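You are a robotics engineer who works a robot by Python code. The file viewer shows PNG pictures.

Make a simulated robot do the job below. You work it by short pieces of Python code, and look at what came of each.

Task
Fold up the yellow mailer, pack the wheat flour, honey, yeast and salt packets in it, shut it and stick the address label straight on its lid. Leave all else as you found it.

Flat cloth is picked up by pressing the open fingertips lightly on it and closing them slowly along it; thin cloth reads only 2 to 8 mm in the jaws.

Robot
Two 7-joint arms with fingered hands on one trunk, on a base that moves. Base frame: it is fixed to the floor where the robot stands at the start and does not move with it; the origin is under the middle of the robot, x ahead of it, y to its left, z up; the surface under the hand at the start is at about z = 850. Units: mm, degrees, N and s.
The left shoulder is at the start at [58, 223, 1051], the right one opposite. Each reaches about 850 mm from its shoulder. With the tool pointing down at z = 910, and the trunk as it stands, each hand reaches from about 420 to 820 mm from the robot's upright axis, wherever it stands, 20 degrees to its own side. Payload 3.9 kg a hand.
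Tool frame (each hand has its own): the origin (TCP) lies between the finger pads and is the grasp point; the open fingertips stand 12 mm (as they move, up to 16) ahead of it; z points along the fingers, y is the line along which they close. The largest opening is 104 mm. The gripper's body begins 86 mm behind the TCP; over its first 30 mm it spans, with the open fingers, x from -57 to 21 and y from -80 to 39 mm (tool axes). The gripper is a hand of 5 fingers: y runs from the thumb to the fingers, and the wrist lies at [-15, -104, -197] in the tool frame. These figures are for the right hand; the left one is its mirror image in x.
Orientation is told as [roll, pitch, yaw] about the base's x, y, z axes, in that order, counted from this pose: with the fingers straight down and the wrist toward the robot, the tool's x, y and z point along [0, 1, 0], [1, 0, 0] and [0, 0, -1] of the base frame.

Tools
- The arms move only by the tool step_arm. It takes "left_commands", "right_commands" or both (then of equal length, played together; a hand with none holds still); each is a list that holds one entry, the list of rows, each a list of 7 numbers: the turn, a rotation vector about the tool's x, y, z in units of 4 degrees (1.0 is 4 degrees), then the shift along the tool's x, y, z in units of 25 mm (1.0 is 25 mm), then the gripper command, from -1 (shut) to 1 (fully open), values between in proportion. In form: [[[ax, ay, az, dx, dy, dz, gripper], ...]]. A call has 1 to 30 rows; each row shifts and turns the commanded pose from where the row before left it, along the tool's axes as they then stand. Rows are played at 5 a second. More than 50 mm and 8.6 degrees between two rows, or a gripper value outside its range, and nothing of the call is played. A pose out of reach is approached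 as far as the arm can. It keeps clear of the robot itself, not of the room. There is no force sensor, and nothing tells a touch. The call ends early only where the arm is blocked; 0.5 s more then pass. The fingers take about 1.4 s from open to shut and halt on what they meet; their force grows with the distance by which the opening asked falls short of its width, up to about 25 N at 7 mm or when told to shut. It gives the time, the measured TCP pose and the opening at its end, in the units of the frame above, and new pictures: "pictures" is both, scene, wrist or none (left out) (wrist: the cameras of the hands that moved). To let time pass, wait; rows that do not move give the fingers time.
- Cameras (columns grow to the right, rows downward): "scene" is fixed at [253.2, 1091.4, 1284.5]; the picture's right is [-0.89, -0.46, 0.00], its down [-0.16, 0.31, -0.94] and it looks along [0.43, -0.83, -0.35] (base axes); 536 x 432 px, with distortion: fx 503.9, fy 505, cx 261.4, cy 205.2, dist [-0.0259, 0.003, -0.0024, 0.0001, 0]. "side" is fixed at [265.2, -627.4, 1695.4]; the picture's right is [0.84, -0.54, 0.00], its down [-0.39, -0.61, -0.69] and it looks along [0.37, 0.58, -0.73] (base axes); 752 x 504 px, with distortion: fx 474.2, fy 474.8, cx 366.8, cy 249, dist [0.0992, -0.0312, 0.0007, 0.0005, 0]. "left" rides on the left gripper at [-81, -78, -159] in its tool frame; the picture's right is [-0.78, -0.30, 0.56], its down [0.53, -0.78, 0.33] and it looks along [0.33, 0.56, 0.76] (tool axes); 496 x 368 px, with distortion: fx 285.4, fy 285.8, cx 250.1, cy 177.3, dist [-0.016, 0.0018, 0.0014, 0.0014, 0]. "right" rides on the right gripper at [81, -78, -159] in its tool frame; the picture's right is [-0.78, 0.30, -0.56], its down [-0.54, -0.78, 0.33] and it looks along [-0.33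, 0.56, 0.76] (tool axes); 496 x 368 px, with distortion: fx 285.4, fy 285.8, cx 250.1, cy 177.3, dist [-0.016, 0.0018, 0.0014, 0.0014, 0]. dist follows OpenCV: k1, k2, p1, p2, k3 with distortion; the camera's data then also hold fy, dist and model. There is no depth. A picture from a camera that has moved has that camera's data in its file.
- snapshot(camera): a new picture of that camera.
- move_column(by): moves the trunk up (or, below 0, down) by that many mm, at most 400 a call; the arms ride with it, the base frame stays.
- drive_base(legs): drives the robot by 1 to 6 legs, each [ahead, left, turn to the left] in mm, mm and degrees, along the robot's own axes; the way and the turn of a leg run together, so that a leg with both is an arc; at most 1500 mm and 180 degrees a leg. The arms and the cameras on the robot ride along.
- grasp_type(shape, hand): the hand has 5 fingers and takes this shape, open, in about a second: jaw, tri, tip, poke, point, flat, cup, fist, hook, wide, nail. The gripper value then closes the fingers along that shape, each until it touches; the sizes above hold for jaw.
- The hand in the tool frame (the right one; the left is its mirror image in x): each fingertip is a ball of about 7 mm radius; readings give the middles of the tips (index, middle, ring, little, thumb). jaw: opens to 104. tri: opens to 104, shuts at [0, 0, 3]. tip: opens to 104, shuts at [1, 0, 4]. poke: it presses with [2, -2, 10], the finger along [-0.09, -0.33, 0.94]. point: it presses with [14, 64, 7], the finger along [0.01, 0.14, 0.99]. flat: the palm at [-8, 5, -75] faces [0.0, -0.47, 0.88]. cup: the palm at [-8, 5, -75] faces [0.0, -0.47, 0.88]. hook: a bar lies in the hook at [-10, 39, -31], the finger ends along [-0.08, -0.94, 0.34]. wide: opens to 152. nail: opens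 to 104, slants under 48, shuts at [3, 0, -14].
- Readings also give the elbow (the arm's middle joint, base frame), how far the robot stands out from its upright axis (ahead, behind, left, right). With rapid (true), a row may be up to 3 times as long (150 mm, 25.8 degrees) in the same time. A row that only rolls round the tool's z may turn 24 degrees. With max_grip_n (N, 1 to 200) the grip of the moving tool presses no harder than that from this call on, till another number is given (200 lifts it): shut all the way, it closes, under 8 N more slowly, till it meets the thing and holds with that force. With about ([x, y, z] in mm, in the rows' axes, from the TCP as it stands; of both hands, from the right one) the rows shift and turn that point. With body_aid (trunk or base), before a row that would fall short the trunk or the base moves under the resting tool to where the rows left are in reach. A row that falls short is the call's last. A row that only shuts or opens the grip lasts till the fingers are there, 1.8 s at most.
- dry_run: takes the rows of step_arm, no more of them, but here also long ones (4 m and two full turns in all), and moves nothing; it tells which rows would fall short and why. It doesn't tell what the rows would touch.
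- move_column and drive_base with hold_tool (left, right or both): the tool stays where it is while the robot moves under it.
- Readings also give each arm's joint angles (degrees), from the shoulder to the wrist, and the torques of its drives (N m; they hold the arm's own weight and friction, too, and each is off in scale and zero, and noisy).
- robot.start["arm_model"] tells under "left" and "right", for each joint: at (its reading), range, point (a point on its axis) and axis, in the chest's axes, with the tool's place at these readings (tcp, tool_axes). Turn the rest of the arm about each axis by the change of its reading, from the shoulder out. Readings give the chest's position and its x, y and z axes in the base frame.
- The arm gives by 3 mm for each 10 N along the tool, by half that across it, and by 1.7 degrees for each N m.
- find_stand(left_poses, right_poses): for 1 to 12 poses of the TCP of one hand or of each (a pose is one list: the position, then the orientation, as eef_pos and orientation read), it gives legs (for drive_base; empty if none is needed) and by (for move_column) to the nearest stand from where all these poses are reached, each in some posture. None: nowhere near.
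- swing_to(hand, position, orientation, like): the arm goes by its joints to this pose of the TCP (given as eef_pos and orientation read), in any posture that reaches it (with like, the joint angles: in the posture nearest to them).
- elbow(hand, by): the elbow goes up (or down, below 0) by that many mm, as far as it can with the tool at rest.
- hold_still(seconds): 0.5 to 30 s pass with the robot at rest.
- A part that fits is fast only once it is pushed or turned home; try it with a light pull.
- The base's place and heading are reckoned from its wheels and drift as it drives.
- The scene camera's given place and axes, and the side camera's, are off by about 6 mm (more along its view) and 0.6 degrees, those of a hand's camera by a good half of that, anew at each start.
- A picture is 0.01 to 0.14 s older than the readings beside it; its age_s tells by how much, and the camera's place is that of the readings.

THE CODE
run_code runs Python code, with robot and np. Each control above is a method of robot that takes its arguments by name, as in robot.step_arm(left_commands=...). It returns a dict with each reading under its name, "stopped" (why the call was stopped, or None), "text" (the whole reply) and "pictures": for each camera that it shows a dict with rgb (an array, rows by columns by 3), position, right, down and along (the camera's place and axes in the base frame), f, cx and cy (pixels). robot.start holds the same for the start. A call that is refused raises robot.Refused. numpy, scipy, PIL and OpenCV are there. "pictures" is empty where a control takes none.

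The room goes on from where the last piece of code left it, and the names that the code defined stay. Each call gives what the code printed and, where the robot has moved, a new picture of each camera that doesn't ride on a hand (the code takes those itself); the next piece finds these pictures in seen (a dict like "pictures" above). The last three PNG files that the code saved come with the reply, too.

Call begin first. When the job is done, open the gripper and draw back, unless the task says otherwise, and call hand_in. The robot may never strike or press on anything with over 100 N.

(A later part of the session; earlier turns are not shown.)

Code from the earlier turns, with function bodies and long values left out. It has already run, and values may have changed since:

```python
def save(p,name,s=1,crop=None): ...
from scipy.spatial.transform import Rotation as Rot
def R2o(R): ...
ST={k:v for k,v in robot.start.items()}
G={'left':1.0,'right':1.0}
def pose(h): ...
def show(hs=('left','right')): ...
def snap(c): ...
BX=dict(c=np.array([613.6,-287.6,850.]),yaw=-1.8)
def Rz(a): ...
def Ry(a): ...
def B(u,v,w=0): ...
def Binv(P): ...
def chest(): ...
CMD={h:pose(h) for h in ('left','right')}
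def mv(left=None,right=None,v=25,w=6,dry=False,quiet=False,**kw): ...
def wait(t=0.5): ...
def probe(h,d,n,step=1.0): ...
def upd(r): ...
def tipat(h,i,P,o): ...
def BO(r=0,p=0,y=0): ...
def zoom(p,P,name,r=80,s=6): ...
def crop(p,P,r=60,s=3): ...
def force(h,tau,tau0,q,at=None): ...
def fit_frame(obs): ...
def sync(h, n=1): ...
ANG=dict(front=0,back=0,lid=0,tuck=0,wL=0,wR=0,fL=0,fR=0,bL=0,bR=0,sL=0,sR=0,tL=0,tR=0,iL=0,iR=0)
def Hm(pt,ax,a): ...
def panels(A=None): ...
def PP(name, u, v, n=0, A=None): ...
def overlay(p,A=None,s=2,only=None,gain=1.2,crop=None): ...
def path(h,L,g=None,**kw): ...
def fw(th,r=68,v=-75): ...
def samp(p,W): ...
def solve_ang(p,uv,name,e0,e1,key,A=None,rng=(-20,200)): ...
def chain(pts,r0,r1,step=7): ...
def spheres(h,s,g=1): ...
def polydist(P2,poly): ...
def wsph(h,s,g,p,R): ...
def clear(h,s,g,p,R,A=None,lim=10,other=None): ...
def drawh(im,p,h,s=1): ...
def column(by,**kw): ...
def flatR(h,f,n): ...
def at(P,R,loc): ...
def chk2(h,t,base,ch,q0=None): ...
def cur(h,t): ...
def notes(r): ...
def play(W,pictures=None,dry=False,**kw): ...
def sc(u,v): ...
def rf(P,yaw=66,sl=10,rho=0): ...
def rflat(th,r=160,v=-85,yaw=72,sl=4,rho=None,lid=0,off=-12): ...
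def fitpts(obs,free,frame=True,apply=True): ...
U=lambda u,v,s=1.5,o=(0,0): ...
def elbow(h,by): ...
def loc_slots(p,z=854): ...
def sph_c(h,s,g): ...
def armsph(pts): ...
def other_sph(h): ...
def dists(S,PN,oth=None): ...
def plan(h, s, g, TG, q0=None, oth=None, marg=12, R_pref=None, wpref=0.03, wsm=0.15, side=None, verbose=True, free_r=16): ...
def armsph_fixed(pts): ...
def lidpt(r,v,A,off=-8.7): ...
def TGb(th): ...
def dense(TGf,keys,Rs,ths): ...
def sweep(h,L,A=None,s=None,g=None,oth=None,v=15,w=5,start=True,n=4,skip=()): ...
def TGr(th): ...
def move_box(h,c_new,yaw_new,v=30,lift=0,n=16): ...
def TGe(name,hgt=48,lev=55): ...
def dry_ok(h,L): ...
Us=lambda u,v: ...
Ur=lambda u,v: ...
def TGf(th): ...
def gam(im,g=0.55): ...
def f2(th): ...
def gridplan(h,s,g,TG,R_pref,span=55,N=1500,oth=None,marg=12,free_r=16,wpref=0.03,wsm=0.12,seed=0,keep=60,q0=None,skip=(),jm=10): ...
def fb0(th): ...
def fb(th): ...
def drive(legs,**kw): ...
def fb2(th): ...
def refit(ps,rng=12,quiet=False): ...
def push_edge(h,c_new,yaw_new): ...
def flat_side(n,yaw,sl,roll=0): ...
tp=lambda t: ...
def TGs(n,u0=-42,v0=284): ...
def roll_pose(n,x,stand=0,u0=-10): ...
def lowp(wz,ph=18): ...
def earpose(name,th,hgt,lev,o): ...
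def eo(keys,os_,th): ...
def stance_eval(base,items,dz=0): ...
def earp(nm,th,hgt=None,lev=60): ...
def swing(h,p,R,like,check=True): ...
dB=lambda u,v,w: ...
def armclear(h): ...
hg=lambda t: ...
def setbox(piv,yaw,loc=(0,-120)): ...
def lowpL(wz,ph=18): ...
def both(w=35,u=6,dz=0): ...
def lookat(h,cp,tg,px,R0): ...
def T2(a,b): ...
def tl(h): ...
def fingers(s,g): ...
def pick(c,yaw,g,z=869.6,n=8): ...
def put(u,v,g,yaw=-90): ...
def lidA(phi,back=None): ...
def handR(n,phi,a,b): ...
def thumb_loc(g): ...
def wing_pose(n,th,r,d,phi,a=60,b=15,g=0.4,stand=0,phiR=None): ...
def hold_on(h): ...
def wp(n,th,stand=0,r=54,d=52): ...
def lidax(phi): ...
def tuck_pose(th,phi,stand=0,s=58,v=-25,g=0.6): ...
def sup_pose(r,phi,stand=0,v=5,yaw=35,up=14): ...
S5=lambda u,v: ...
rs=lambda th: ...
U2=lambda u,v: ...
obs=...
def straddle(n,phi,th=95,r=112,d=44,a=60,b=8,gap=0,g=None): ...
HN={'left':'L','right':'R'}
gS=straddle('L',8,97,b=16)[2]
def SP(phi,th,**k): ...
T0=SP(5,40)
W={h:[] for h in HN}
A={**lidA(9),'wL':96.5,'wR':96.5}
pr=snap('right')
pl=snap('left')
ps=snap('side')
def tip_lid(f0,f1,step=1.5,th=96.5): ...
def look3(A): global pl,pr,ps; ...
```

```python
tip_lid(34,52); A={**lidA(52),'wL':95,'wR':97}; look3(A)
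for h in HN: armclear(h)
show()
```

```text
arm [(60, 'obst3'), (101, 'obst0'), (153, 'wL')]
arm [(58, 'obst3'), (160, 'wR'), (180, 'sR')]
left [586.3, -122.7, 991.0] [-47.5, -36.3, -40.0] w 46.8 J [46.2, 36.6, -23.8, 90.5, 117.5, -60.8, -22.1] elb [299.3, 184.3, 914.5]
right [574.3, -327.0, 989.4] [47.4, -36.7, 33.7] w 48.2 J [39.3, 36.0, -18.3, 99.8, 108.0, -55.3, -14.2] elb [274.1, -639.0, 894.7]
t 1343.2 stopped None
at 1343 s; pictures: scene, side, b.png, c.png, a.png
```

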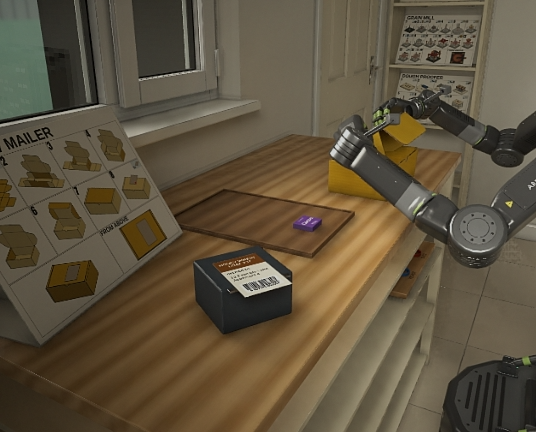

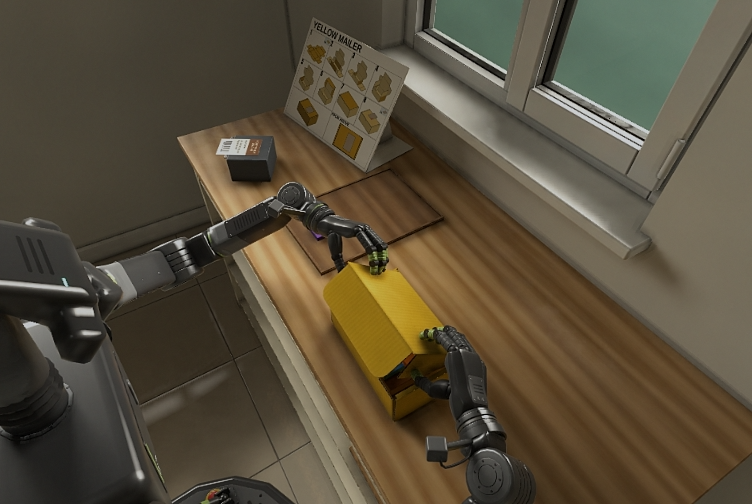

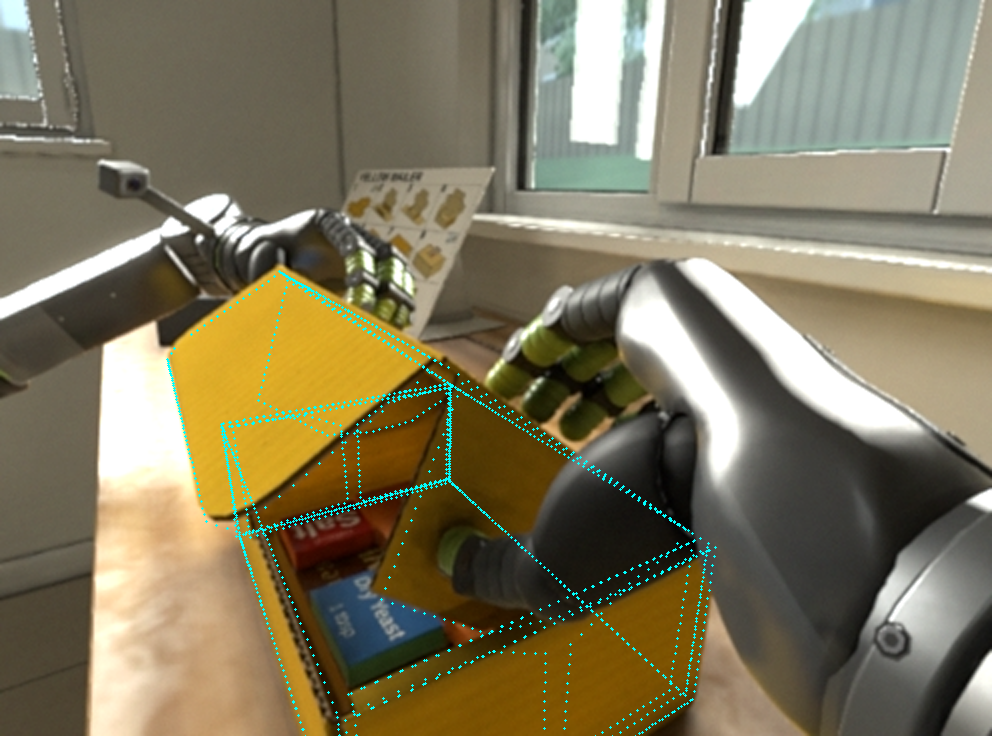

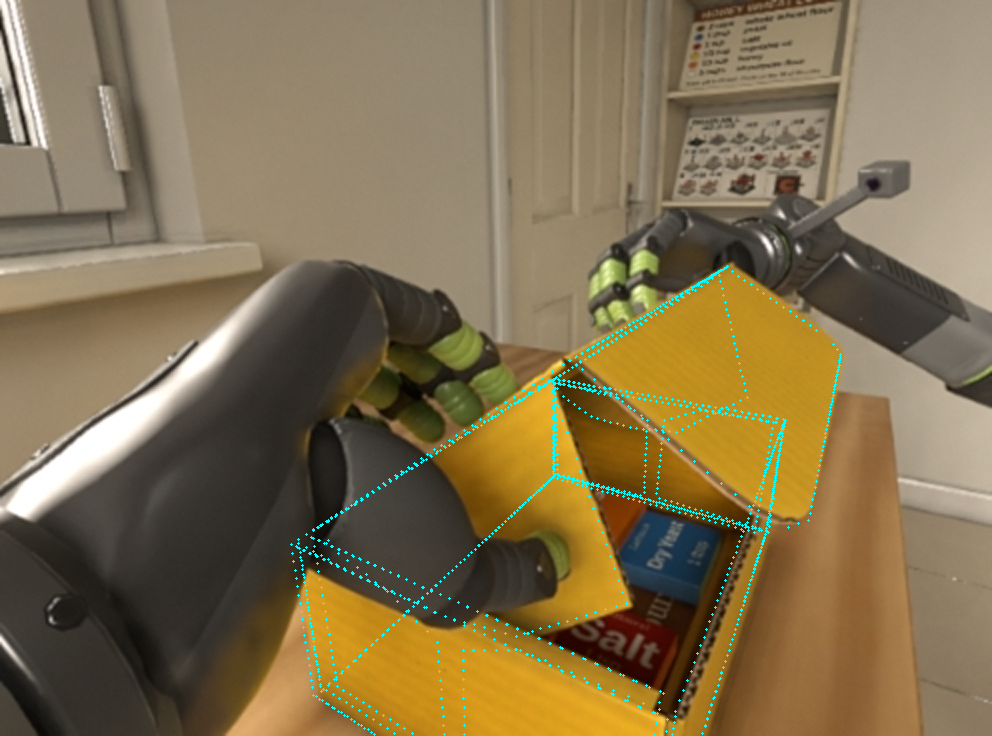

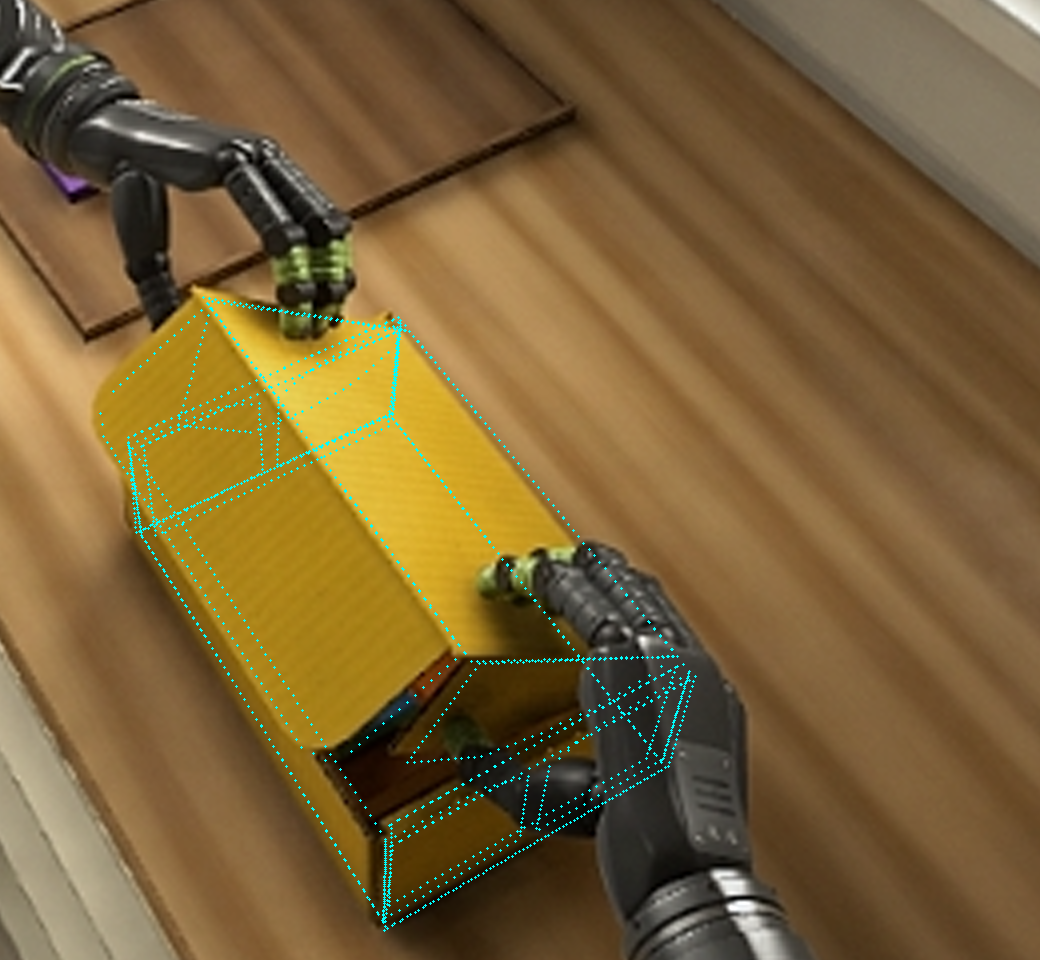

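```python
ANG.update(**lidA(52),wL=95,wR=90)
def tk(phi,th,s=38,m=30,v=-15,thR=107):
    A={**lidA(phi),'tuck':thR}
    Tq=Binv(PP('tuck',315+s,v,-8.7,A)); F=Binv(PP('lid',315-m,v,-8.7,A)); d=F-Tq; D=np.hypot(d[0],d[2]); pitch=-np.degrees(np.arctan2(d[2],d[0]))
    R=BO(0,pitch-1.2/D*57.3,0); g=(D-15)/104*2-1; A['tuck']=th
    return PP('tuck',315+s,v,-8.7,A)-R@thumb_loc(g),R,g,A
for phi,th in ((52,62),(52,85),(52,107),(60,107),(68,107)):
    p,R,g,A=tk(phi,th); print(phi,th,round(g,2),R2o(R).round(),cur('right',(p,R)),clear('right','jaw',g,p,R,A,11,other=('left','jaw',G['left'],*CMD['left'])))
p0,R0=CMD['right']; p,R,g,A=tk(52,62)
LR=[(p0+dB(6,-30,9),R0),(p0+dB(10,-70,45),R0),(B(-50,-170,240),BO(15,-25,30)),(p+[-5,0,50],R),(p+[0,0,4],R)]
sweep('right',LR[1:],g=g,start=False)
for t in LR: print(cur('right',t))
```

```text
52 62 -0.23 [  0. -23.  -3.] r [ 541. -238. 1036.] e0/0 m22 q[ 122.   18. -100.  122.   52.  -93.  108.] elb[ 394. -538. 1242.] wr[ 366. -244. 1175.] [(-0.0, 'tuck', 'thumb'), (9.3, 'lid', 'middle'), (9.4, 'tuck', 'middle'), (9.5, 'lid', 'index'), (9.6, 'tuck', 'index')]
52 85 -0.23 [  0. -23.  -3.] r [ 547. -239. 1021.] e0/0 m21 q[ 119.   18. -101.  122.   49.  -94.  108.] elb[ 401. -539. 1227.] wr[ 372. -244. 1161.] [(-0.0, 'tuck', 'thumb'), (1.7, 'lid', 'middle'), (1.9, 'lid', 'index'), (4.5, 'lid', 'ring'), (9.4, 'tuck', 'ring'), (9.7, 'tuck', 'index'), (9.9, 'tuck', 'middle')]
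52 107 -0.23 [  0. -23.  -3.] r [ 558. -239. 1011.] e0/0 m21 q[ 115.   19. -100.  121.   46.  -94.  106.] elb[ 407. -541. 1208.] wr[ 383. -245. 1150.] [(-0.1, 'lid', 'middle'), (-0.0, 'tuck', 'thumb'), (0.1, 'lid', 'index'), (2.7, 'lid', 'ring'), (9.8, 'lid', 'little')]
60 107 -0.23 [ -0. -31.  -3.] r [ 549. -239.  994.] e0/0 m13 q[  39.  -10.  -42.  126.  -32. -102.   27.] elb[ 297. -385.  846.] wr[ 356. -243. 1107.] [(-0.1, 'lid', 'middle'), (-0.0, 'tuck', 'thumb'), (0.1, 'lid', 'index'), (2.7, 'lid', 'ring'), (9.8, 'lid', 'little')]
68 107 -0.23 [  0. -39.  -3.] r [ 542. -238.  975.] e0/0 m16 q[ 31.  -6. -47. 128. -40. -91.  31.] elb[ 259. -407.  818.] wr[ 335. -242. 1061.] [(-0.1, 'lid', 'middle'), (-0.0, 'tuck', 'thumb'), (0.1, 'lid', 'index'), (2.7, 'lid', 'ring'), (9.8, 'lid', 'little')]
sweep right [(8.6, 'tuck', 'thumb', 3), (28.5, 'lid', 'ring', 3), (37.1, 'wR', 'palm', 3), (80.2, 'other', 'ring', 3)]
r [ 581. -358.  998.] e0/0 m46 q[ 39.  29.  -6.  96. 102. -69. -14.] elb[ 281. -607.  875.] wr[ 537. -574. 1034.]
r [ 582. -398. 1034.] e0/0 m42 q[ 43.  32.  -3.  93. 106. -73. -12.] elb[ 290. -626.  896.] wr[ 539. -614. 1070.]
r [ 538. -393. 1092.] e0/0 m18 q[ 53.  19.   1.  74. 130. -97. -36.] elb[ 347. -560.  909.] wr[ 610. -602. 1053.]
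r [ 522. -227. 1096.] e0/0 m24 q[ 49.  31. -27. 120.  81. -41.   1.] elb[ 313. -616.  910.] wr[ 457. -441. 1111.]
r [ 527. -227. 1050.] e0/0 m25 q[ 41.  29. -26. 119.  84. -40.  -9.] elb[ 288. -605.  879.] wr[ 462. -441. 1065.]
at 1343 s; pictures: none, as the robot has not moved
```

```python
R0=np.array([[0,1,0],[1,0,0],[0,0,-1.]])
print(R2o(CMD['right'][1]).round(1), R2o(pose('right')[1]).round(1), Rot.from_matrix(CMD['right'][1]@pose('right')[1].T).magnitude()*57.3)
def tk(phi,th,s=38,m=30,v=-25,thR=107,yaw=25):
    A={**lidA(phi),'tuck':thR}
    Tq=Binv(PP('tuck',315+s,v,-8.7,A)); F=Binv(PP('lid',315-m,v,-8.7,A)); d=F-Tq; d[1]=d[0]*np.tan(np.radians(yaw)); D=np.linalg.norm(d); pitch=-np.degrees(np.arcsin(d[2]/D))
    R=BO(0,pitch-1.2/D*57.3,yaw); g=(D-15)/104*2-1; A['tuck']=th
    return PP('tuck',315+s,v,-8.7,A)-R@thumb_loc(g),R,g,A
for base in ([72,-226,0],[20,-200,0]):
  for phi,th in ((52,62),(52,107),(60,107),(68,107)):
    p,R,g,A=tk(phi,th); print(phi,th,round(g,2),R2o(R).round(),chk2('right',(p,R),base,chest(),[80,40,-60,110,60,-70,50]),clear('right','jaw',g,p,R,A,11,other=('left','jaw',G['left'],*CMD['left'])))
```

```text
[ 47.6 -36.7  33.8] [ 47.4 -36.7  33.7] 0.20554633072112374
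52 62 -0.14 [  0. -21.  22.] r [ 542. -237. 1036.] e0/0 m18 q[104.  33. -83. 126.  46. -78.  76.] elb[ 391. -615. 1149.] wr[ 390. -314. 1181.] [(0.0, 'tuck', 'thumb'), (8.0, 'lid', 'index'), (8.0, 'tuck', 'index')]
52 107 -0.14 [  0. -21.  22.] r [ 558. -238. 1011.] e0/0 m20 q[ 97.  33. -81. 124.  41. -77.  73.] elb[ 394. -615. 1116.] wr[ 406. -315. 1156.] [(-1.4, 'lid', 'index'), (0.0, 'tuck', 'thumb'), (2.8, 'lid', 'middle'), (10.0, 'lid', 'ring')]
60 107 -0.15 [  0. -29.  22.] r [ 549. -238.  994.] e0/0 m14 q[ 85.  34. -77. 130.  25. -79.  73.] elb[ 387. -620. 1059.] wr[ 381. -322. 1116.] [(-1.1, 'lid', 'index'), (0.0, 'tuck', 'thumb'), (2.2, 'lid', 'middle'), (8.7, 'lid', 'ring')]
68 107 -0.17 [  0. -37.  22.] r [ 542. -239.  976.] e0/0 m10 q[ 66.  33. -68. 134.   7. -80.  65.] elb[ 360. -614.  970.] wr[ 360. -328. 1071.] [(-0.8, 'lid', 'index'), (0.0, 'tuck', 'thumb'), (1.6, 'lid', 'middle'), (7.2, 'lid', 'ring')]
52 62 -0.14 [  0. -21.  22.] r [ 542. -237. 1036.] e0/0 m26 q[ 97.  36. -77. 118.  46. -73.  63.] elb[ 333. -604. 1116.] wr[ 390. -314. 1181.] [(0.0, 'tuck', 'thumb'), (8.0, 'lid', 'index'), (8.0, 'tuck', 'index')]
52 107 -0.14 [  0. -21.  22.] r [ 558. -238. 1011.] e0/0 m28 q[ 91.  36. -75. 116.  42. -71.  61.] elb[ 334. -601. 1088.] wr[ 406. -315. 1156.] [(-1.4, 'lid', 'index'), (0.0, 'tuck', 'thumb'), (2.8, 'lid', 'middle'), (10.0, 'lid', 'ring')]
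60 107 -0.15 [  0. -29.  22.] r [ 549. -238.  994.] e0/0 m22 q[ 80.  37. -70. 122.  27. -71.  62.] elb[ 321. -608. 1037.] wr[ 381. -322. 1116.] [(-1.1, 'lid', 'index'), (0.0, 'tuck', 'thumb'), (2.2, 'lid', 'middle'), (8.7, 'lid', 'ring')]
68 107 -0.17 [  0. -37.  22.] r [ 542. -239.  976.] e0/0 m18 q[ 65.  37. -64. 126.  12. -68.  61.] elb[ 297. -609.  977.] wr[ 360. -328. 1071.] [(-0.8, 'lid', 'index'), (0.0, 'tuck', 'thumb'), (1.6, 'lid', 'middle'), (7.2, 'lid', 'ring')]
at 1343 s; pictures: none, as the robot has not moved
```

```python
def tk(phi,th,s=38,m=30,v=-40,thR=107,yaw=35):
    A={**lidA(phi),'tuck':thR}
    Tq=Binv(PP('tuck',315+s,v,-8.7,A)); F=Binv(PP('lid',315-m,v,-10.8,A)); d=F-Tq; d[1]=d[0]*np.tan(np.radians(yaw)); D=np.linalg.norm(d); pitch=-np.degrees(np.arcsin(d[2]/D))
    R=BO(0,pitch-1.2/D*57.3,yaw); g=(D-15)/104*2-1; A['tuck']=th
    return PP('tuck',315+s,v,-8.7,A)-R@thumb_loc(g),R,g,A
for phi,th in ((52,62),(52,107),(68,107)):
    p,R,g,A=tk(phi,th); print(phi,th,round(g,2),chk2('right',(p,R),ST['robot x, y, heading'],chest(),[80,40,-60,110,60,-70,50]),clear('right','jaw',g,p,R,A,11,other=('left','jaw',G['left'],*CMD['left'])))
pc_,Rc_=CMD['right']; p,R,g,A=tk(52,62)
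LR=[(pc_+dB(4,-28,9),Rc_),(pc_+dB(8,-70,45),Rc_),(B(-50,-160,235),BO(15,-25,40)),(p+[-5,0,45],R),(p+[0,0,4],R)]
sweep('right',LR[1:],g=g,start=False)
for t in LR: print(cur('right',t))
mv(right=LR[0],v=6,quiet=True); mv(right=LR[1],v=12,quiet=True)
pr=snap('right'); save(overlay(pr,s=2,gain=1.4),'b.png')
mv(right=(*LR[2],g),v=18,w=5,quiet=True); mv(right=LR[3],v=18,w=5,quiet=True); mv(right=LR[4],v=8); show()
pl=snap('left'); save(overlay(pl,s=2,gain=1.0),'c.png'); pr=snap('right'); save(overlay(pr,s=2,gain=1.2),'a.png')
```

```text
52 62 0.01 r [ 542. -246. 1037.] e0/0 m19 q[ 97.  38. -75. 125.  52. -70.  59.] elb[ 377. -640. 1116.] wr[ 408. -346. 1185.] [(0.1, 'tuck', 'thumb'), (9.6, 'lid', 'index'), (9.6, 'tuck', 'index')]
52 107 0.01 r [ 558. -246. 1012.] e0/0 m21 q[ 91.  38. -73. 123.  48. -68.  56.] elb[ 378. -638. 1088.] wr[ 425. -347. 1160.] [(0.1, 'tuck', 'thumb'), (0.2, 'lid', 'index'), (5.9, 'lid', 'middle')]
68 107 -0.05 r [ 542. -249.  977.] e0/0 m11 q[ 66.  40. -64. 133.  19. -64.  57.] elb[ 338. -651.  984.] wr[ 381. -367. 1079.] [(0.0, 'tuck', 'thumb'), (1.0, 'lid', 'index'), (4.4, 'lid', 'middle')]
sweep right [(8.7, 'tuck', 'thumb', 3), (13.0, 'lid', 'index', 3), (52.6, 'wR', 'thumb', 2), (69.1, 'other', 'index', 3)]
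r [ 579. -356.  998.] e0/0 m47 q[ 38.  29.  -6.  97. 102. -68. -13.] elb[ 280. -607.  874.] wr[ 535. -572. 1034.]
r [ 580. -398. 1034.] e0/0 m42 q[ 42.  32.  -3.  94. 106. -73. -11.] elb[ 289. -626.  896.] wr[ 537. -614. 1070.]
r [ 539. -383. 1086.] e0/0 m26 q[ 69.  59. -35. 118.  90. -61.  18.] elb[ 273. -727. 1040.] wr[ 439. -540. 1212.]
r [ 537. -246. 1082.] e0/0 m21 q[104.  37. -74. 123.  60. -71.  58.] elb[ 375. -637. 1151.] wr[ 403. -346. 1230.]
r [ 542. -246. 1041.] e0/0 m19 q[ 96.  38. -73. 125.  52. -71.  58.] elb[ 378. -638. 1113.] wr[ 408. -346. 1189.]
  err right [ 0.4  1.6 -1. ] [ 0.1 -0.1  0.2]
left [586.7, -122.9, 989.7] [-47.5, -36.4, -40.0] w 47.5 J [46.4, 36.6, -23.8, 90.5, 117.4, -60.7, -21.9] elb [298.3, 183.3, 914.7]
right [542.4, -244.0, 1039.7] [0.0, -20.6, 32.1] w 51.2 J [77.7, 30.1, -51.8, 125.5, 46.8, -85.2, 46.6] elb [389.0, -601.3, 1024.4]
t 1352.7 stopped None
at 1353 s; pictures: scene, side, b.png, c.png, a.png
```

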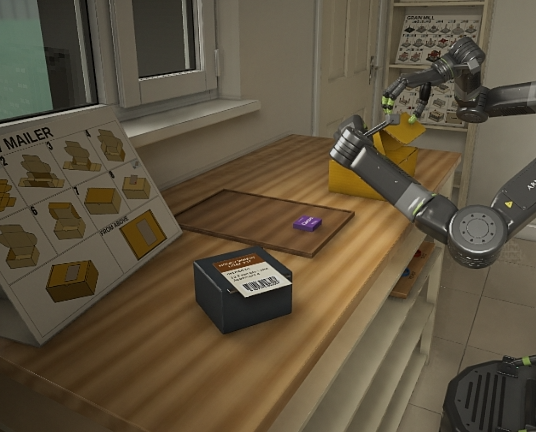

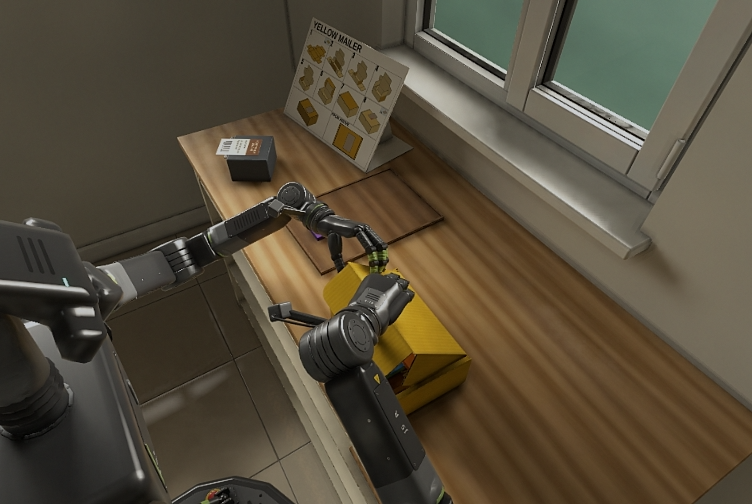

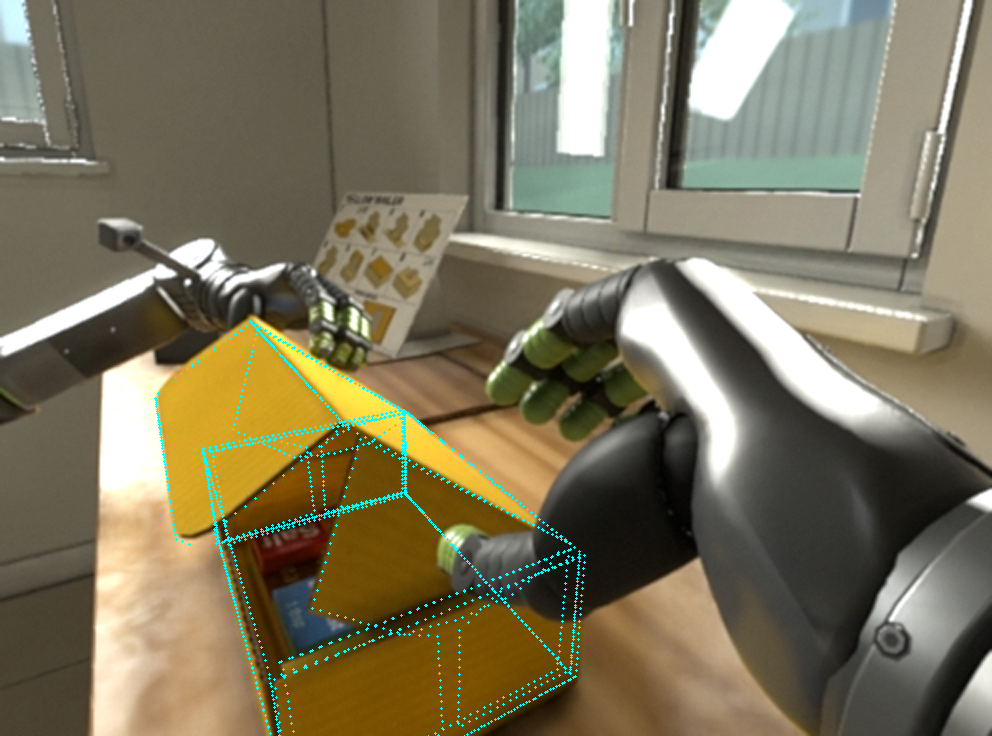

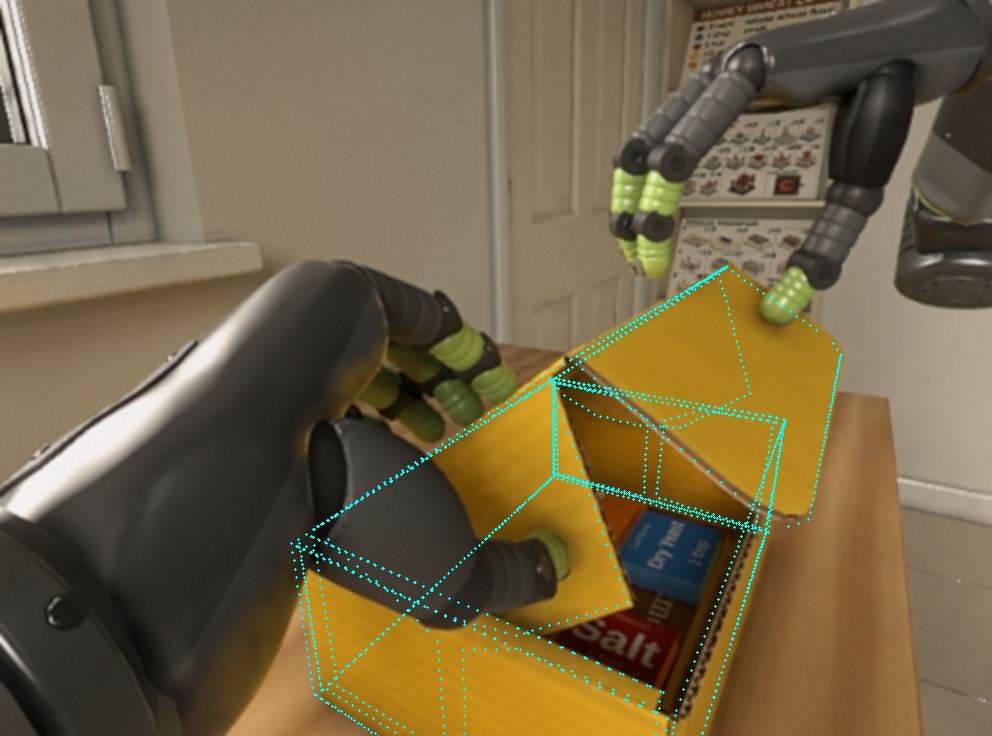

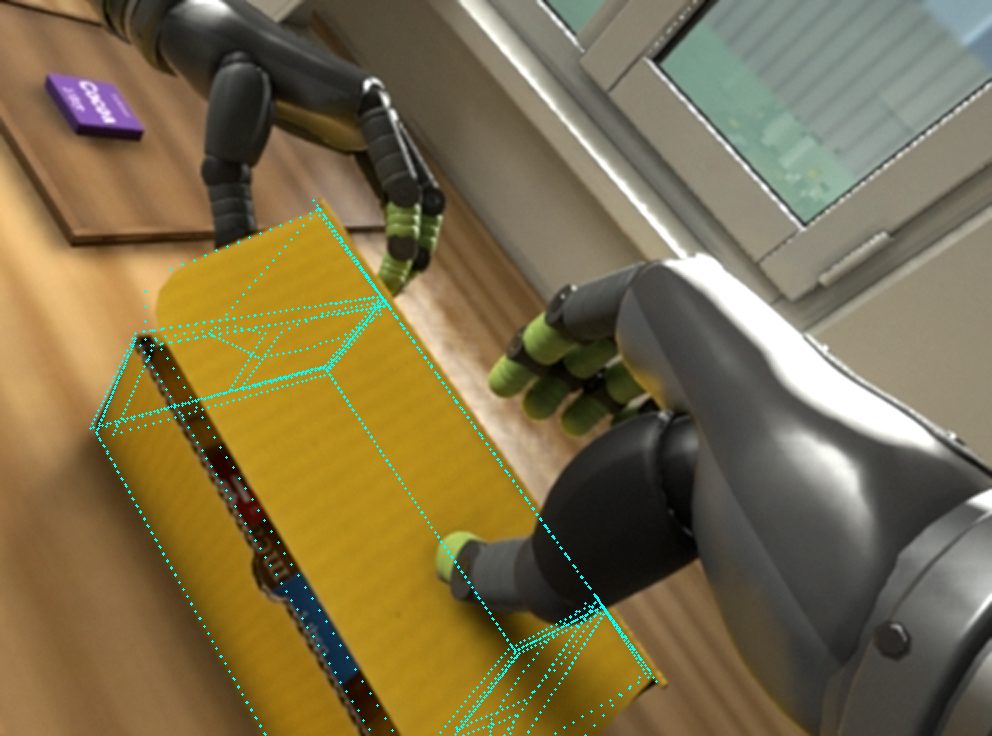

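```python
K=dict(s=56,m=28,v=-15,yaw=30)
for phi,th in ((52,62),(52,90),(52,107),(63,107)):
    p,R,g,A=tk(phi,th,**K); print(phi,th,round(g,2),cur('right',(p,R)),clear('right','jaw',g,p,R,A,11,other=('left','jaw',G['left'],*CMD['left'])))
p,R,g,A=tk(52,62,**K)
mv(right=(CMD['right'][0]+[0,0,8],None,g),quiet=True); mv(right=(p+[0,0,5],R,g),v=6,w=2,quiet=True)
play({'right':[tk(52,t,**K)[:3] for t in np.arange(62,108,2.5)]}); wait(); A=tk(52,107,**K)[3]
pl=snap('left'); save(overlay(pl,A,s=2,gain=1.0),'c.png'); pr=snap('right'); save(overlay(pr,A,s=2,gain=1.2),'b.png'); ps=snap('side'); save(overlay(ps,A,s=4,crop=(300,190,560,430)),'a.png')
```

```text
52 62 0.2 r [ 529. -222. 1038.] e0/0 m11 q[ 91.  34. -75. 133.  30. -78.  73.] elb[ 390. -618. 1086.] wr[ 362. -323. 1148.] [(0.2, 'tuck', 'thumb')]
52 90 0.2 r [ 542. -223. 1014.] e0/0 m13 q[ 82.  33. -72. 131.  25. -77.  67.] elb[ 386. -616. 1044.] wr[ 376. -324. 1124.] [(0.2, 'tuck', 'thumb'), (0.5, 'lid', 'index'), (3.9, 'tuck', 'index'), (5.5, 'lid', 'middle')]
52 107 0.2 r [ 555. -223. 1004.] e0/0 m15 q[ 78.  33. -69. 129.  23. -75.  64.] elb[ 382. -613. 1023.] wr[ 389. -324. 1114.] [(0.1, 'tuck', 'thumb'), (0.4, 'lid', 'index'), (5.4, 'lid', 'middle')]
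63 107 0.16 r [ 544. -226.  979.] e0/0 m10 q[ 53.  30. -58. 134.   1. -69.  55.] elb[ 329. -603.  915.] wr[ 363. -334. 1052.] [(0.1, 'tuck', 'thumb'), (0.9, 'lid', 'index'), (4.5, 'lid', 'middle'), (8.8, 'front', 'thumb'), (10.7, 'lid', 'ring')]
at 1360 s; pictures: scene, side, c.png, b.png, a.png
```

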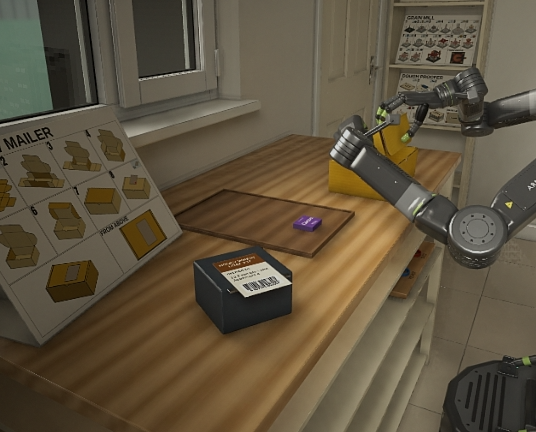

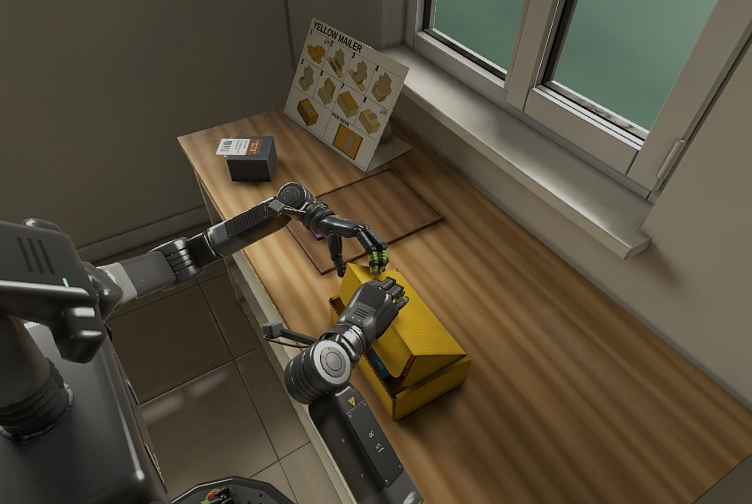

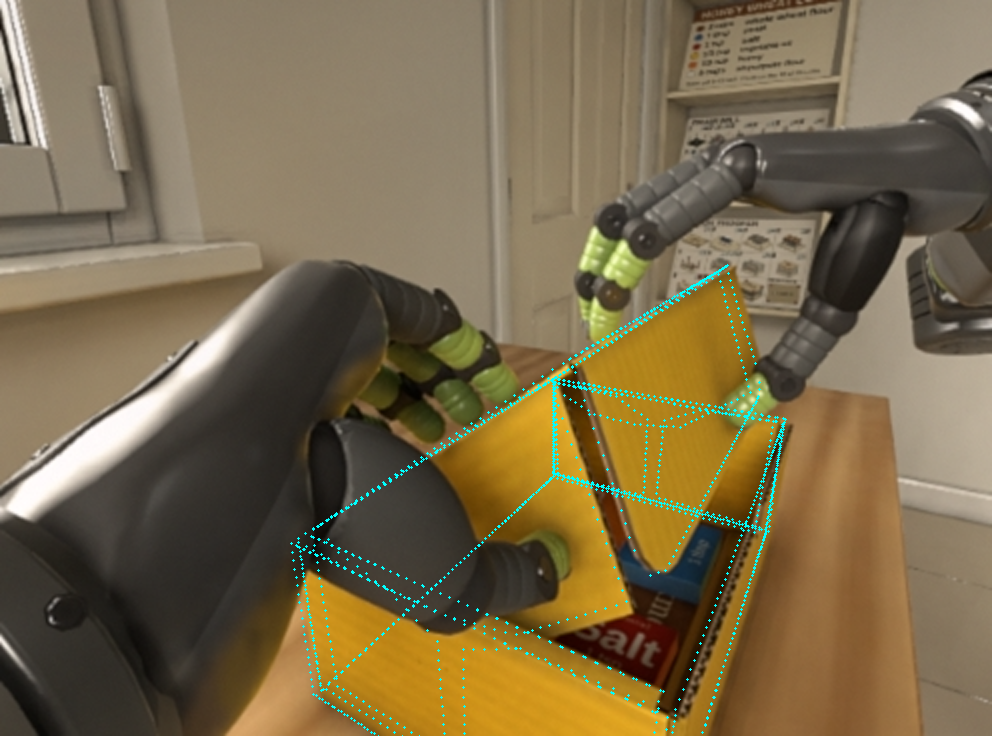

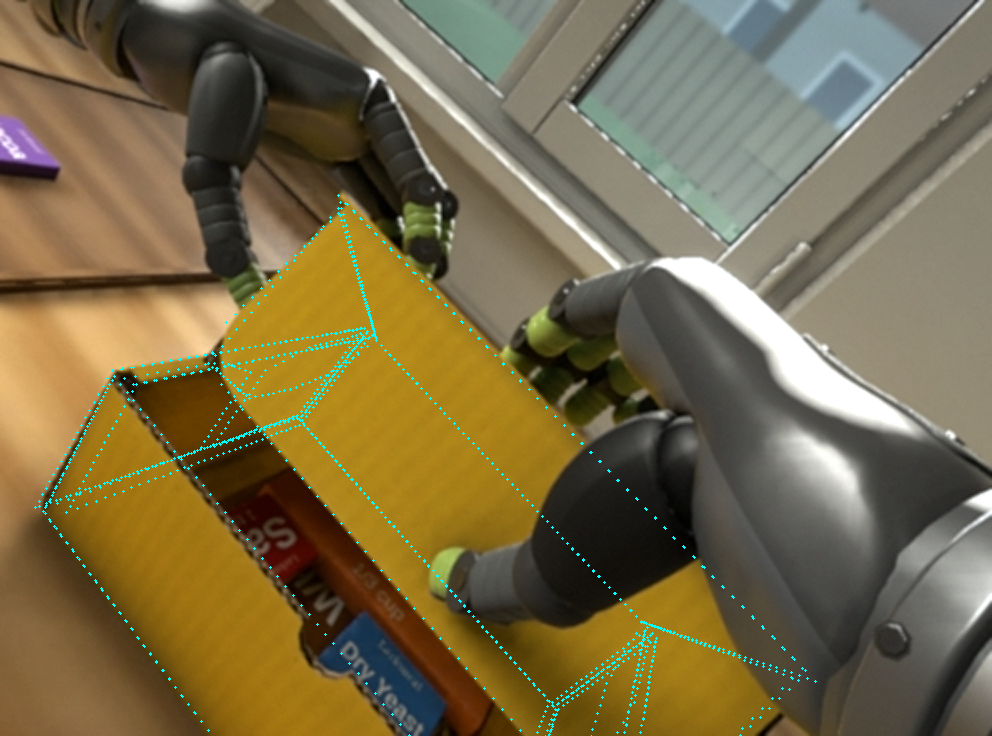

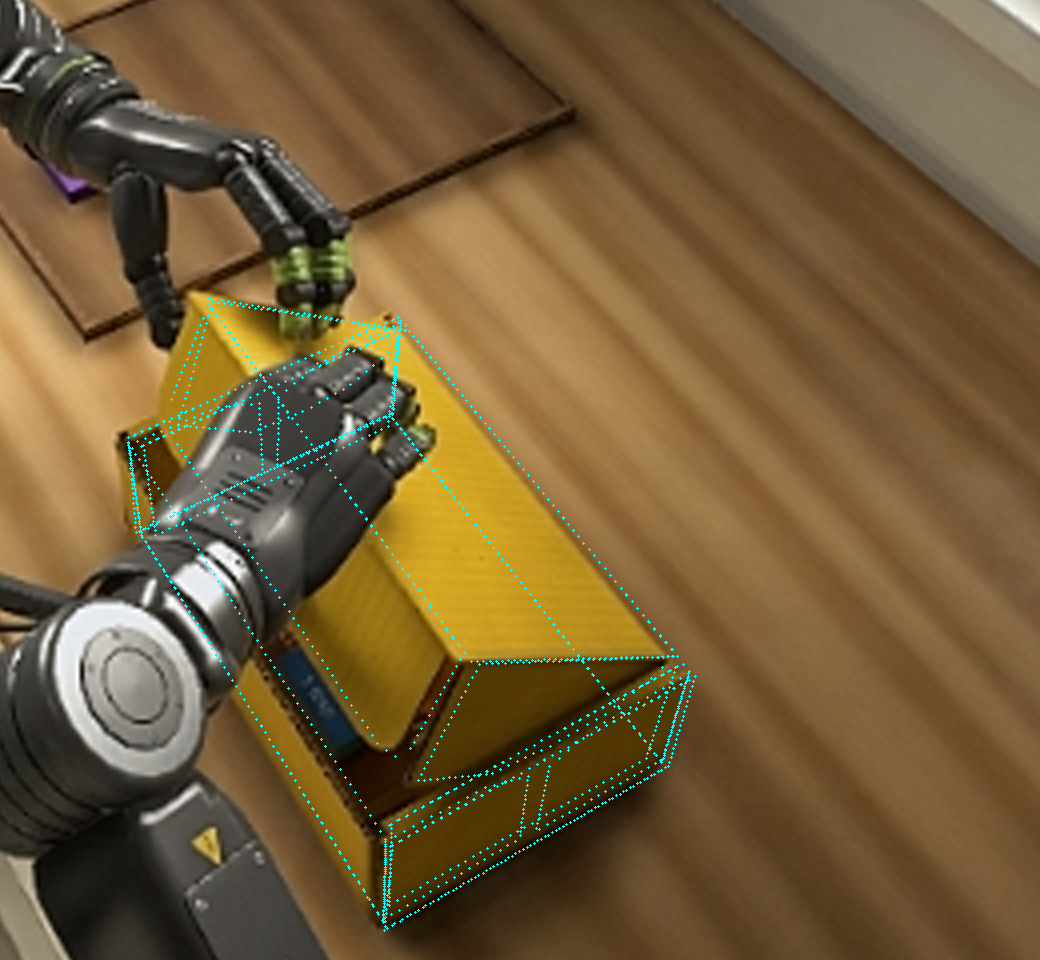

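```python
pc_,Rc_=CMD['left']
mv(left=(pc_+dB(4,28,9),),v=6,quiet=True); mv(left=(pc_+dB(-10,75,25),),v=12,quiet=True)
K['thR']=109
play({'right':[tk(f,109,**K)[:3] for f in np.arange(52,59.1,1)]}); wait(); A=tk(59,106,**K)[3]; A['wL']=90
pl=snap('left'); save(overlay(pl,A,s=2,gain=1.0,only=['none']),'c.png'); pr=snap('right'); save(overlay(pr,A,s=2,gain=1.2),'b.png'); armclear('right')
```

```text
arm [(68, 'obst3'), (104, 'tuck'), (146, 'front')]
at 1367 s; pictures: scene, side, c.png, b.png
```

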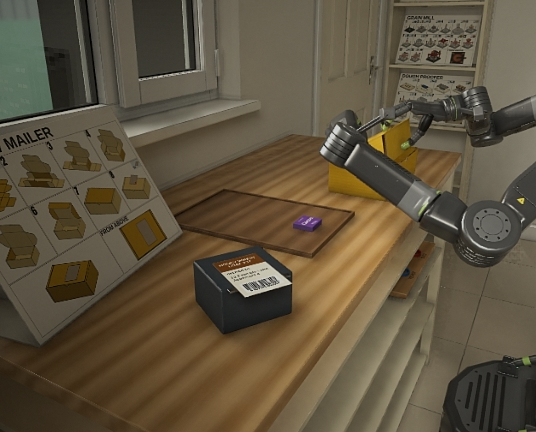

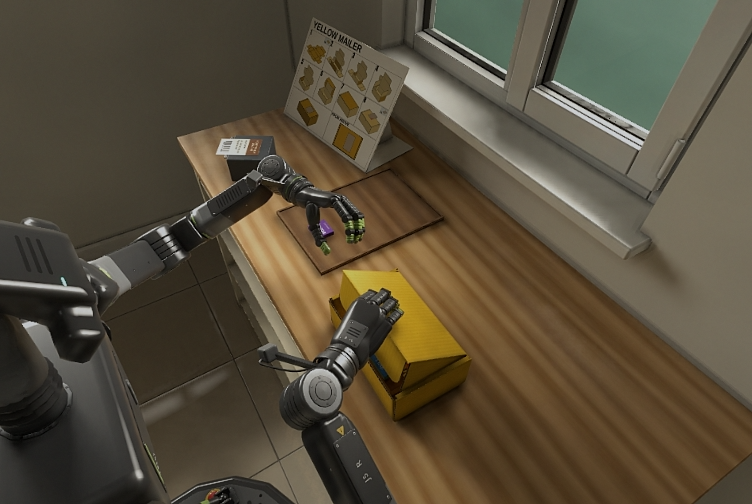

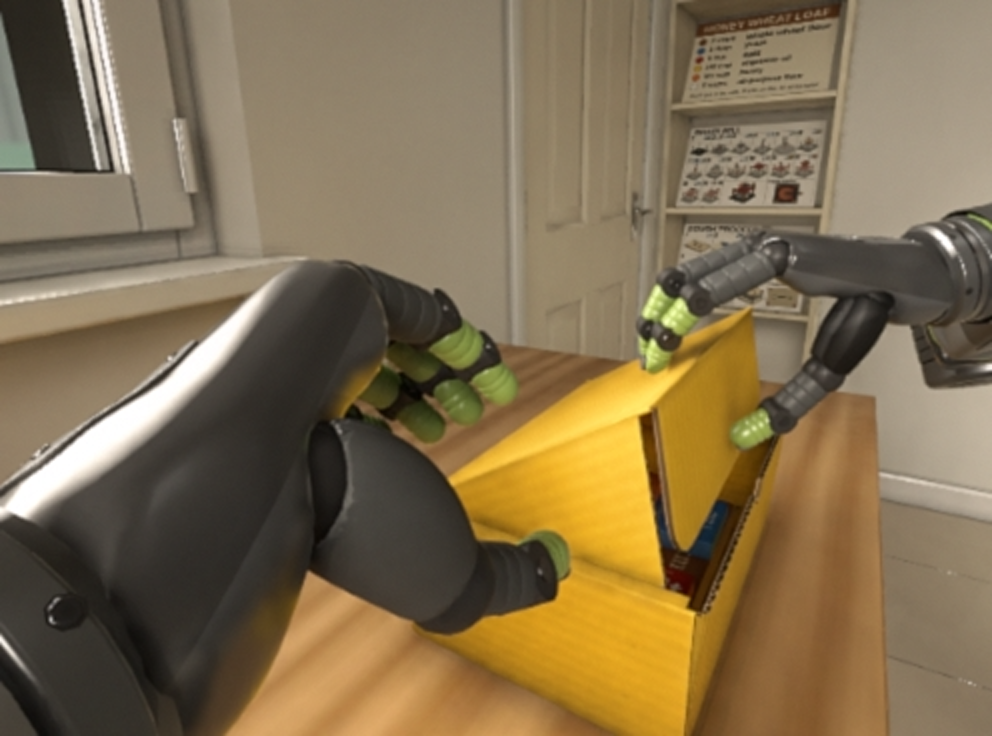

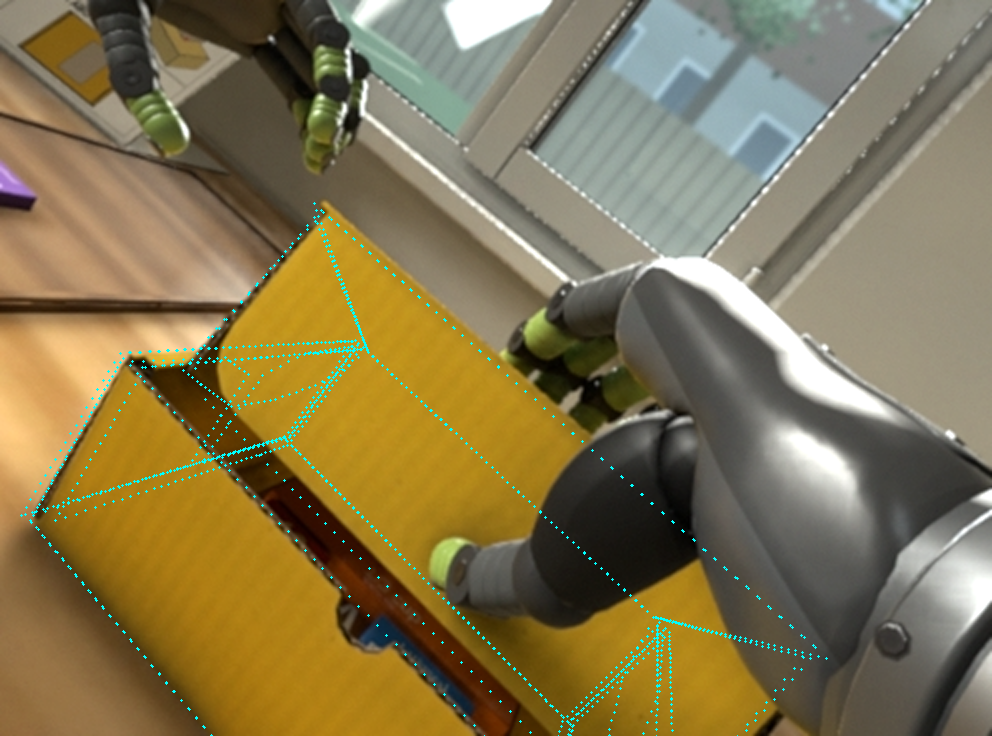

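```python
import inspect
show()
print(K,ANG,BX,G)
```

```text
left [581.8, -47.0, 1014.9] [-47.7, -36.4, -39.9] w 48.4 J [46.7, 43.2, -18.3, 86.6, 124.5, -68.9, -24.2] elb [283.4, 216.3, 932.8]
right [547.1, -222.1, 987.6] [-0.1, -40.6, 26.9] w 55.8 J [61.0, 31.8, -62.2, 133.5, 5.8, -72.2, 58.8] elb [352.5, -608.8, 950.3]
t 1366.7 stopped None
{'s': 56, 'm': 28, 'v': -15, 'yaw': 30, 'thR': 109} {'front': np.float64(87.98452285959078), 'back': 89.5, 'lid': 52.5, 'tuck': np.float64(69.95456820962347), 'wL': 95, 'wR': 90, 'fL': 90, 'fR': 90, 'bL': 90, 'bR': 90, 'sL': 90, 'sR': 90, 'tL': 90, 'tR': 90, 'iL': 90, 'iR': 90} {'c': array([ 597.10164915, -226.36993664,  851.5       ]), 'yaw': np.float64(-3.0772204407186337)} {'left': np.float64(-0.08863232835968049), 'right': np.float64(0.1481656918038996)}
at 1367 s; pictures: none, as the robot has not moved
```

```python
play({'right':[tk(f,109,**K)[:3] for f in (60,61,62,63,64)]}); wait(0.5)
show(); look3(tk(64,107,**K)[3])
```

```text
left [581.7, -47.0, 1014.9] [-47.7, -36.4, -39.9] w 48.4 J [46.6, 43.1, -18.3, 86.5, 124.5, -68.9, -24.4] elb [285.2, 212.3, 936.5]
right [543.3, -224.9, 976.7] [0.5, -45.8, 26.5] w 60.1 J [55.6, 33.8, -64.2, 134.5, -5.1, -66.9, 62.1] elb [332.5, -618.4, 930.1]
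t 1368.7 stopped None
at 1369 s; pictures: scene, side, b.png, c.png, a.png
```

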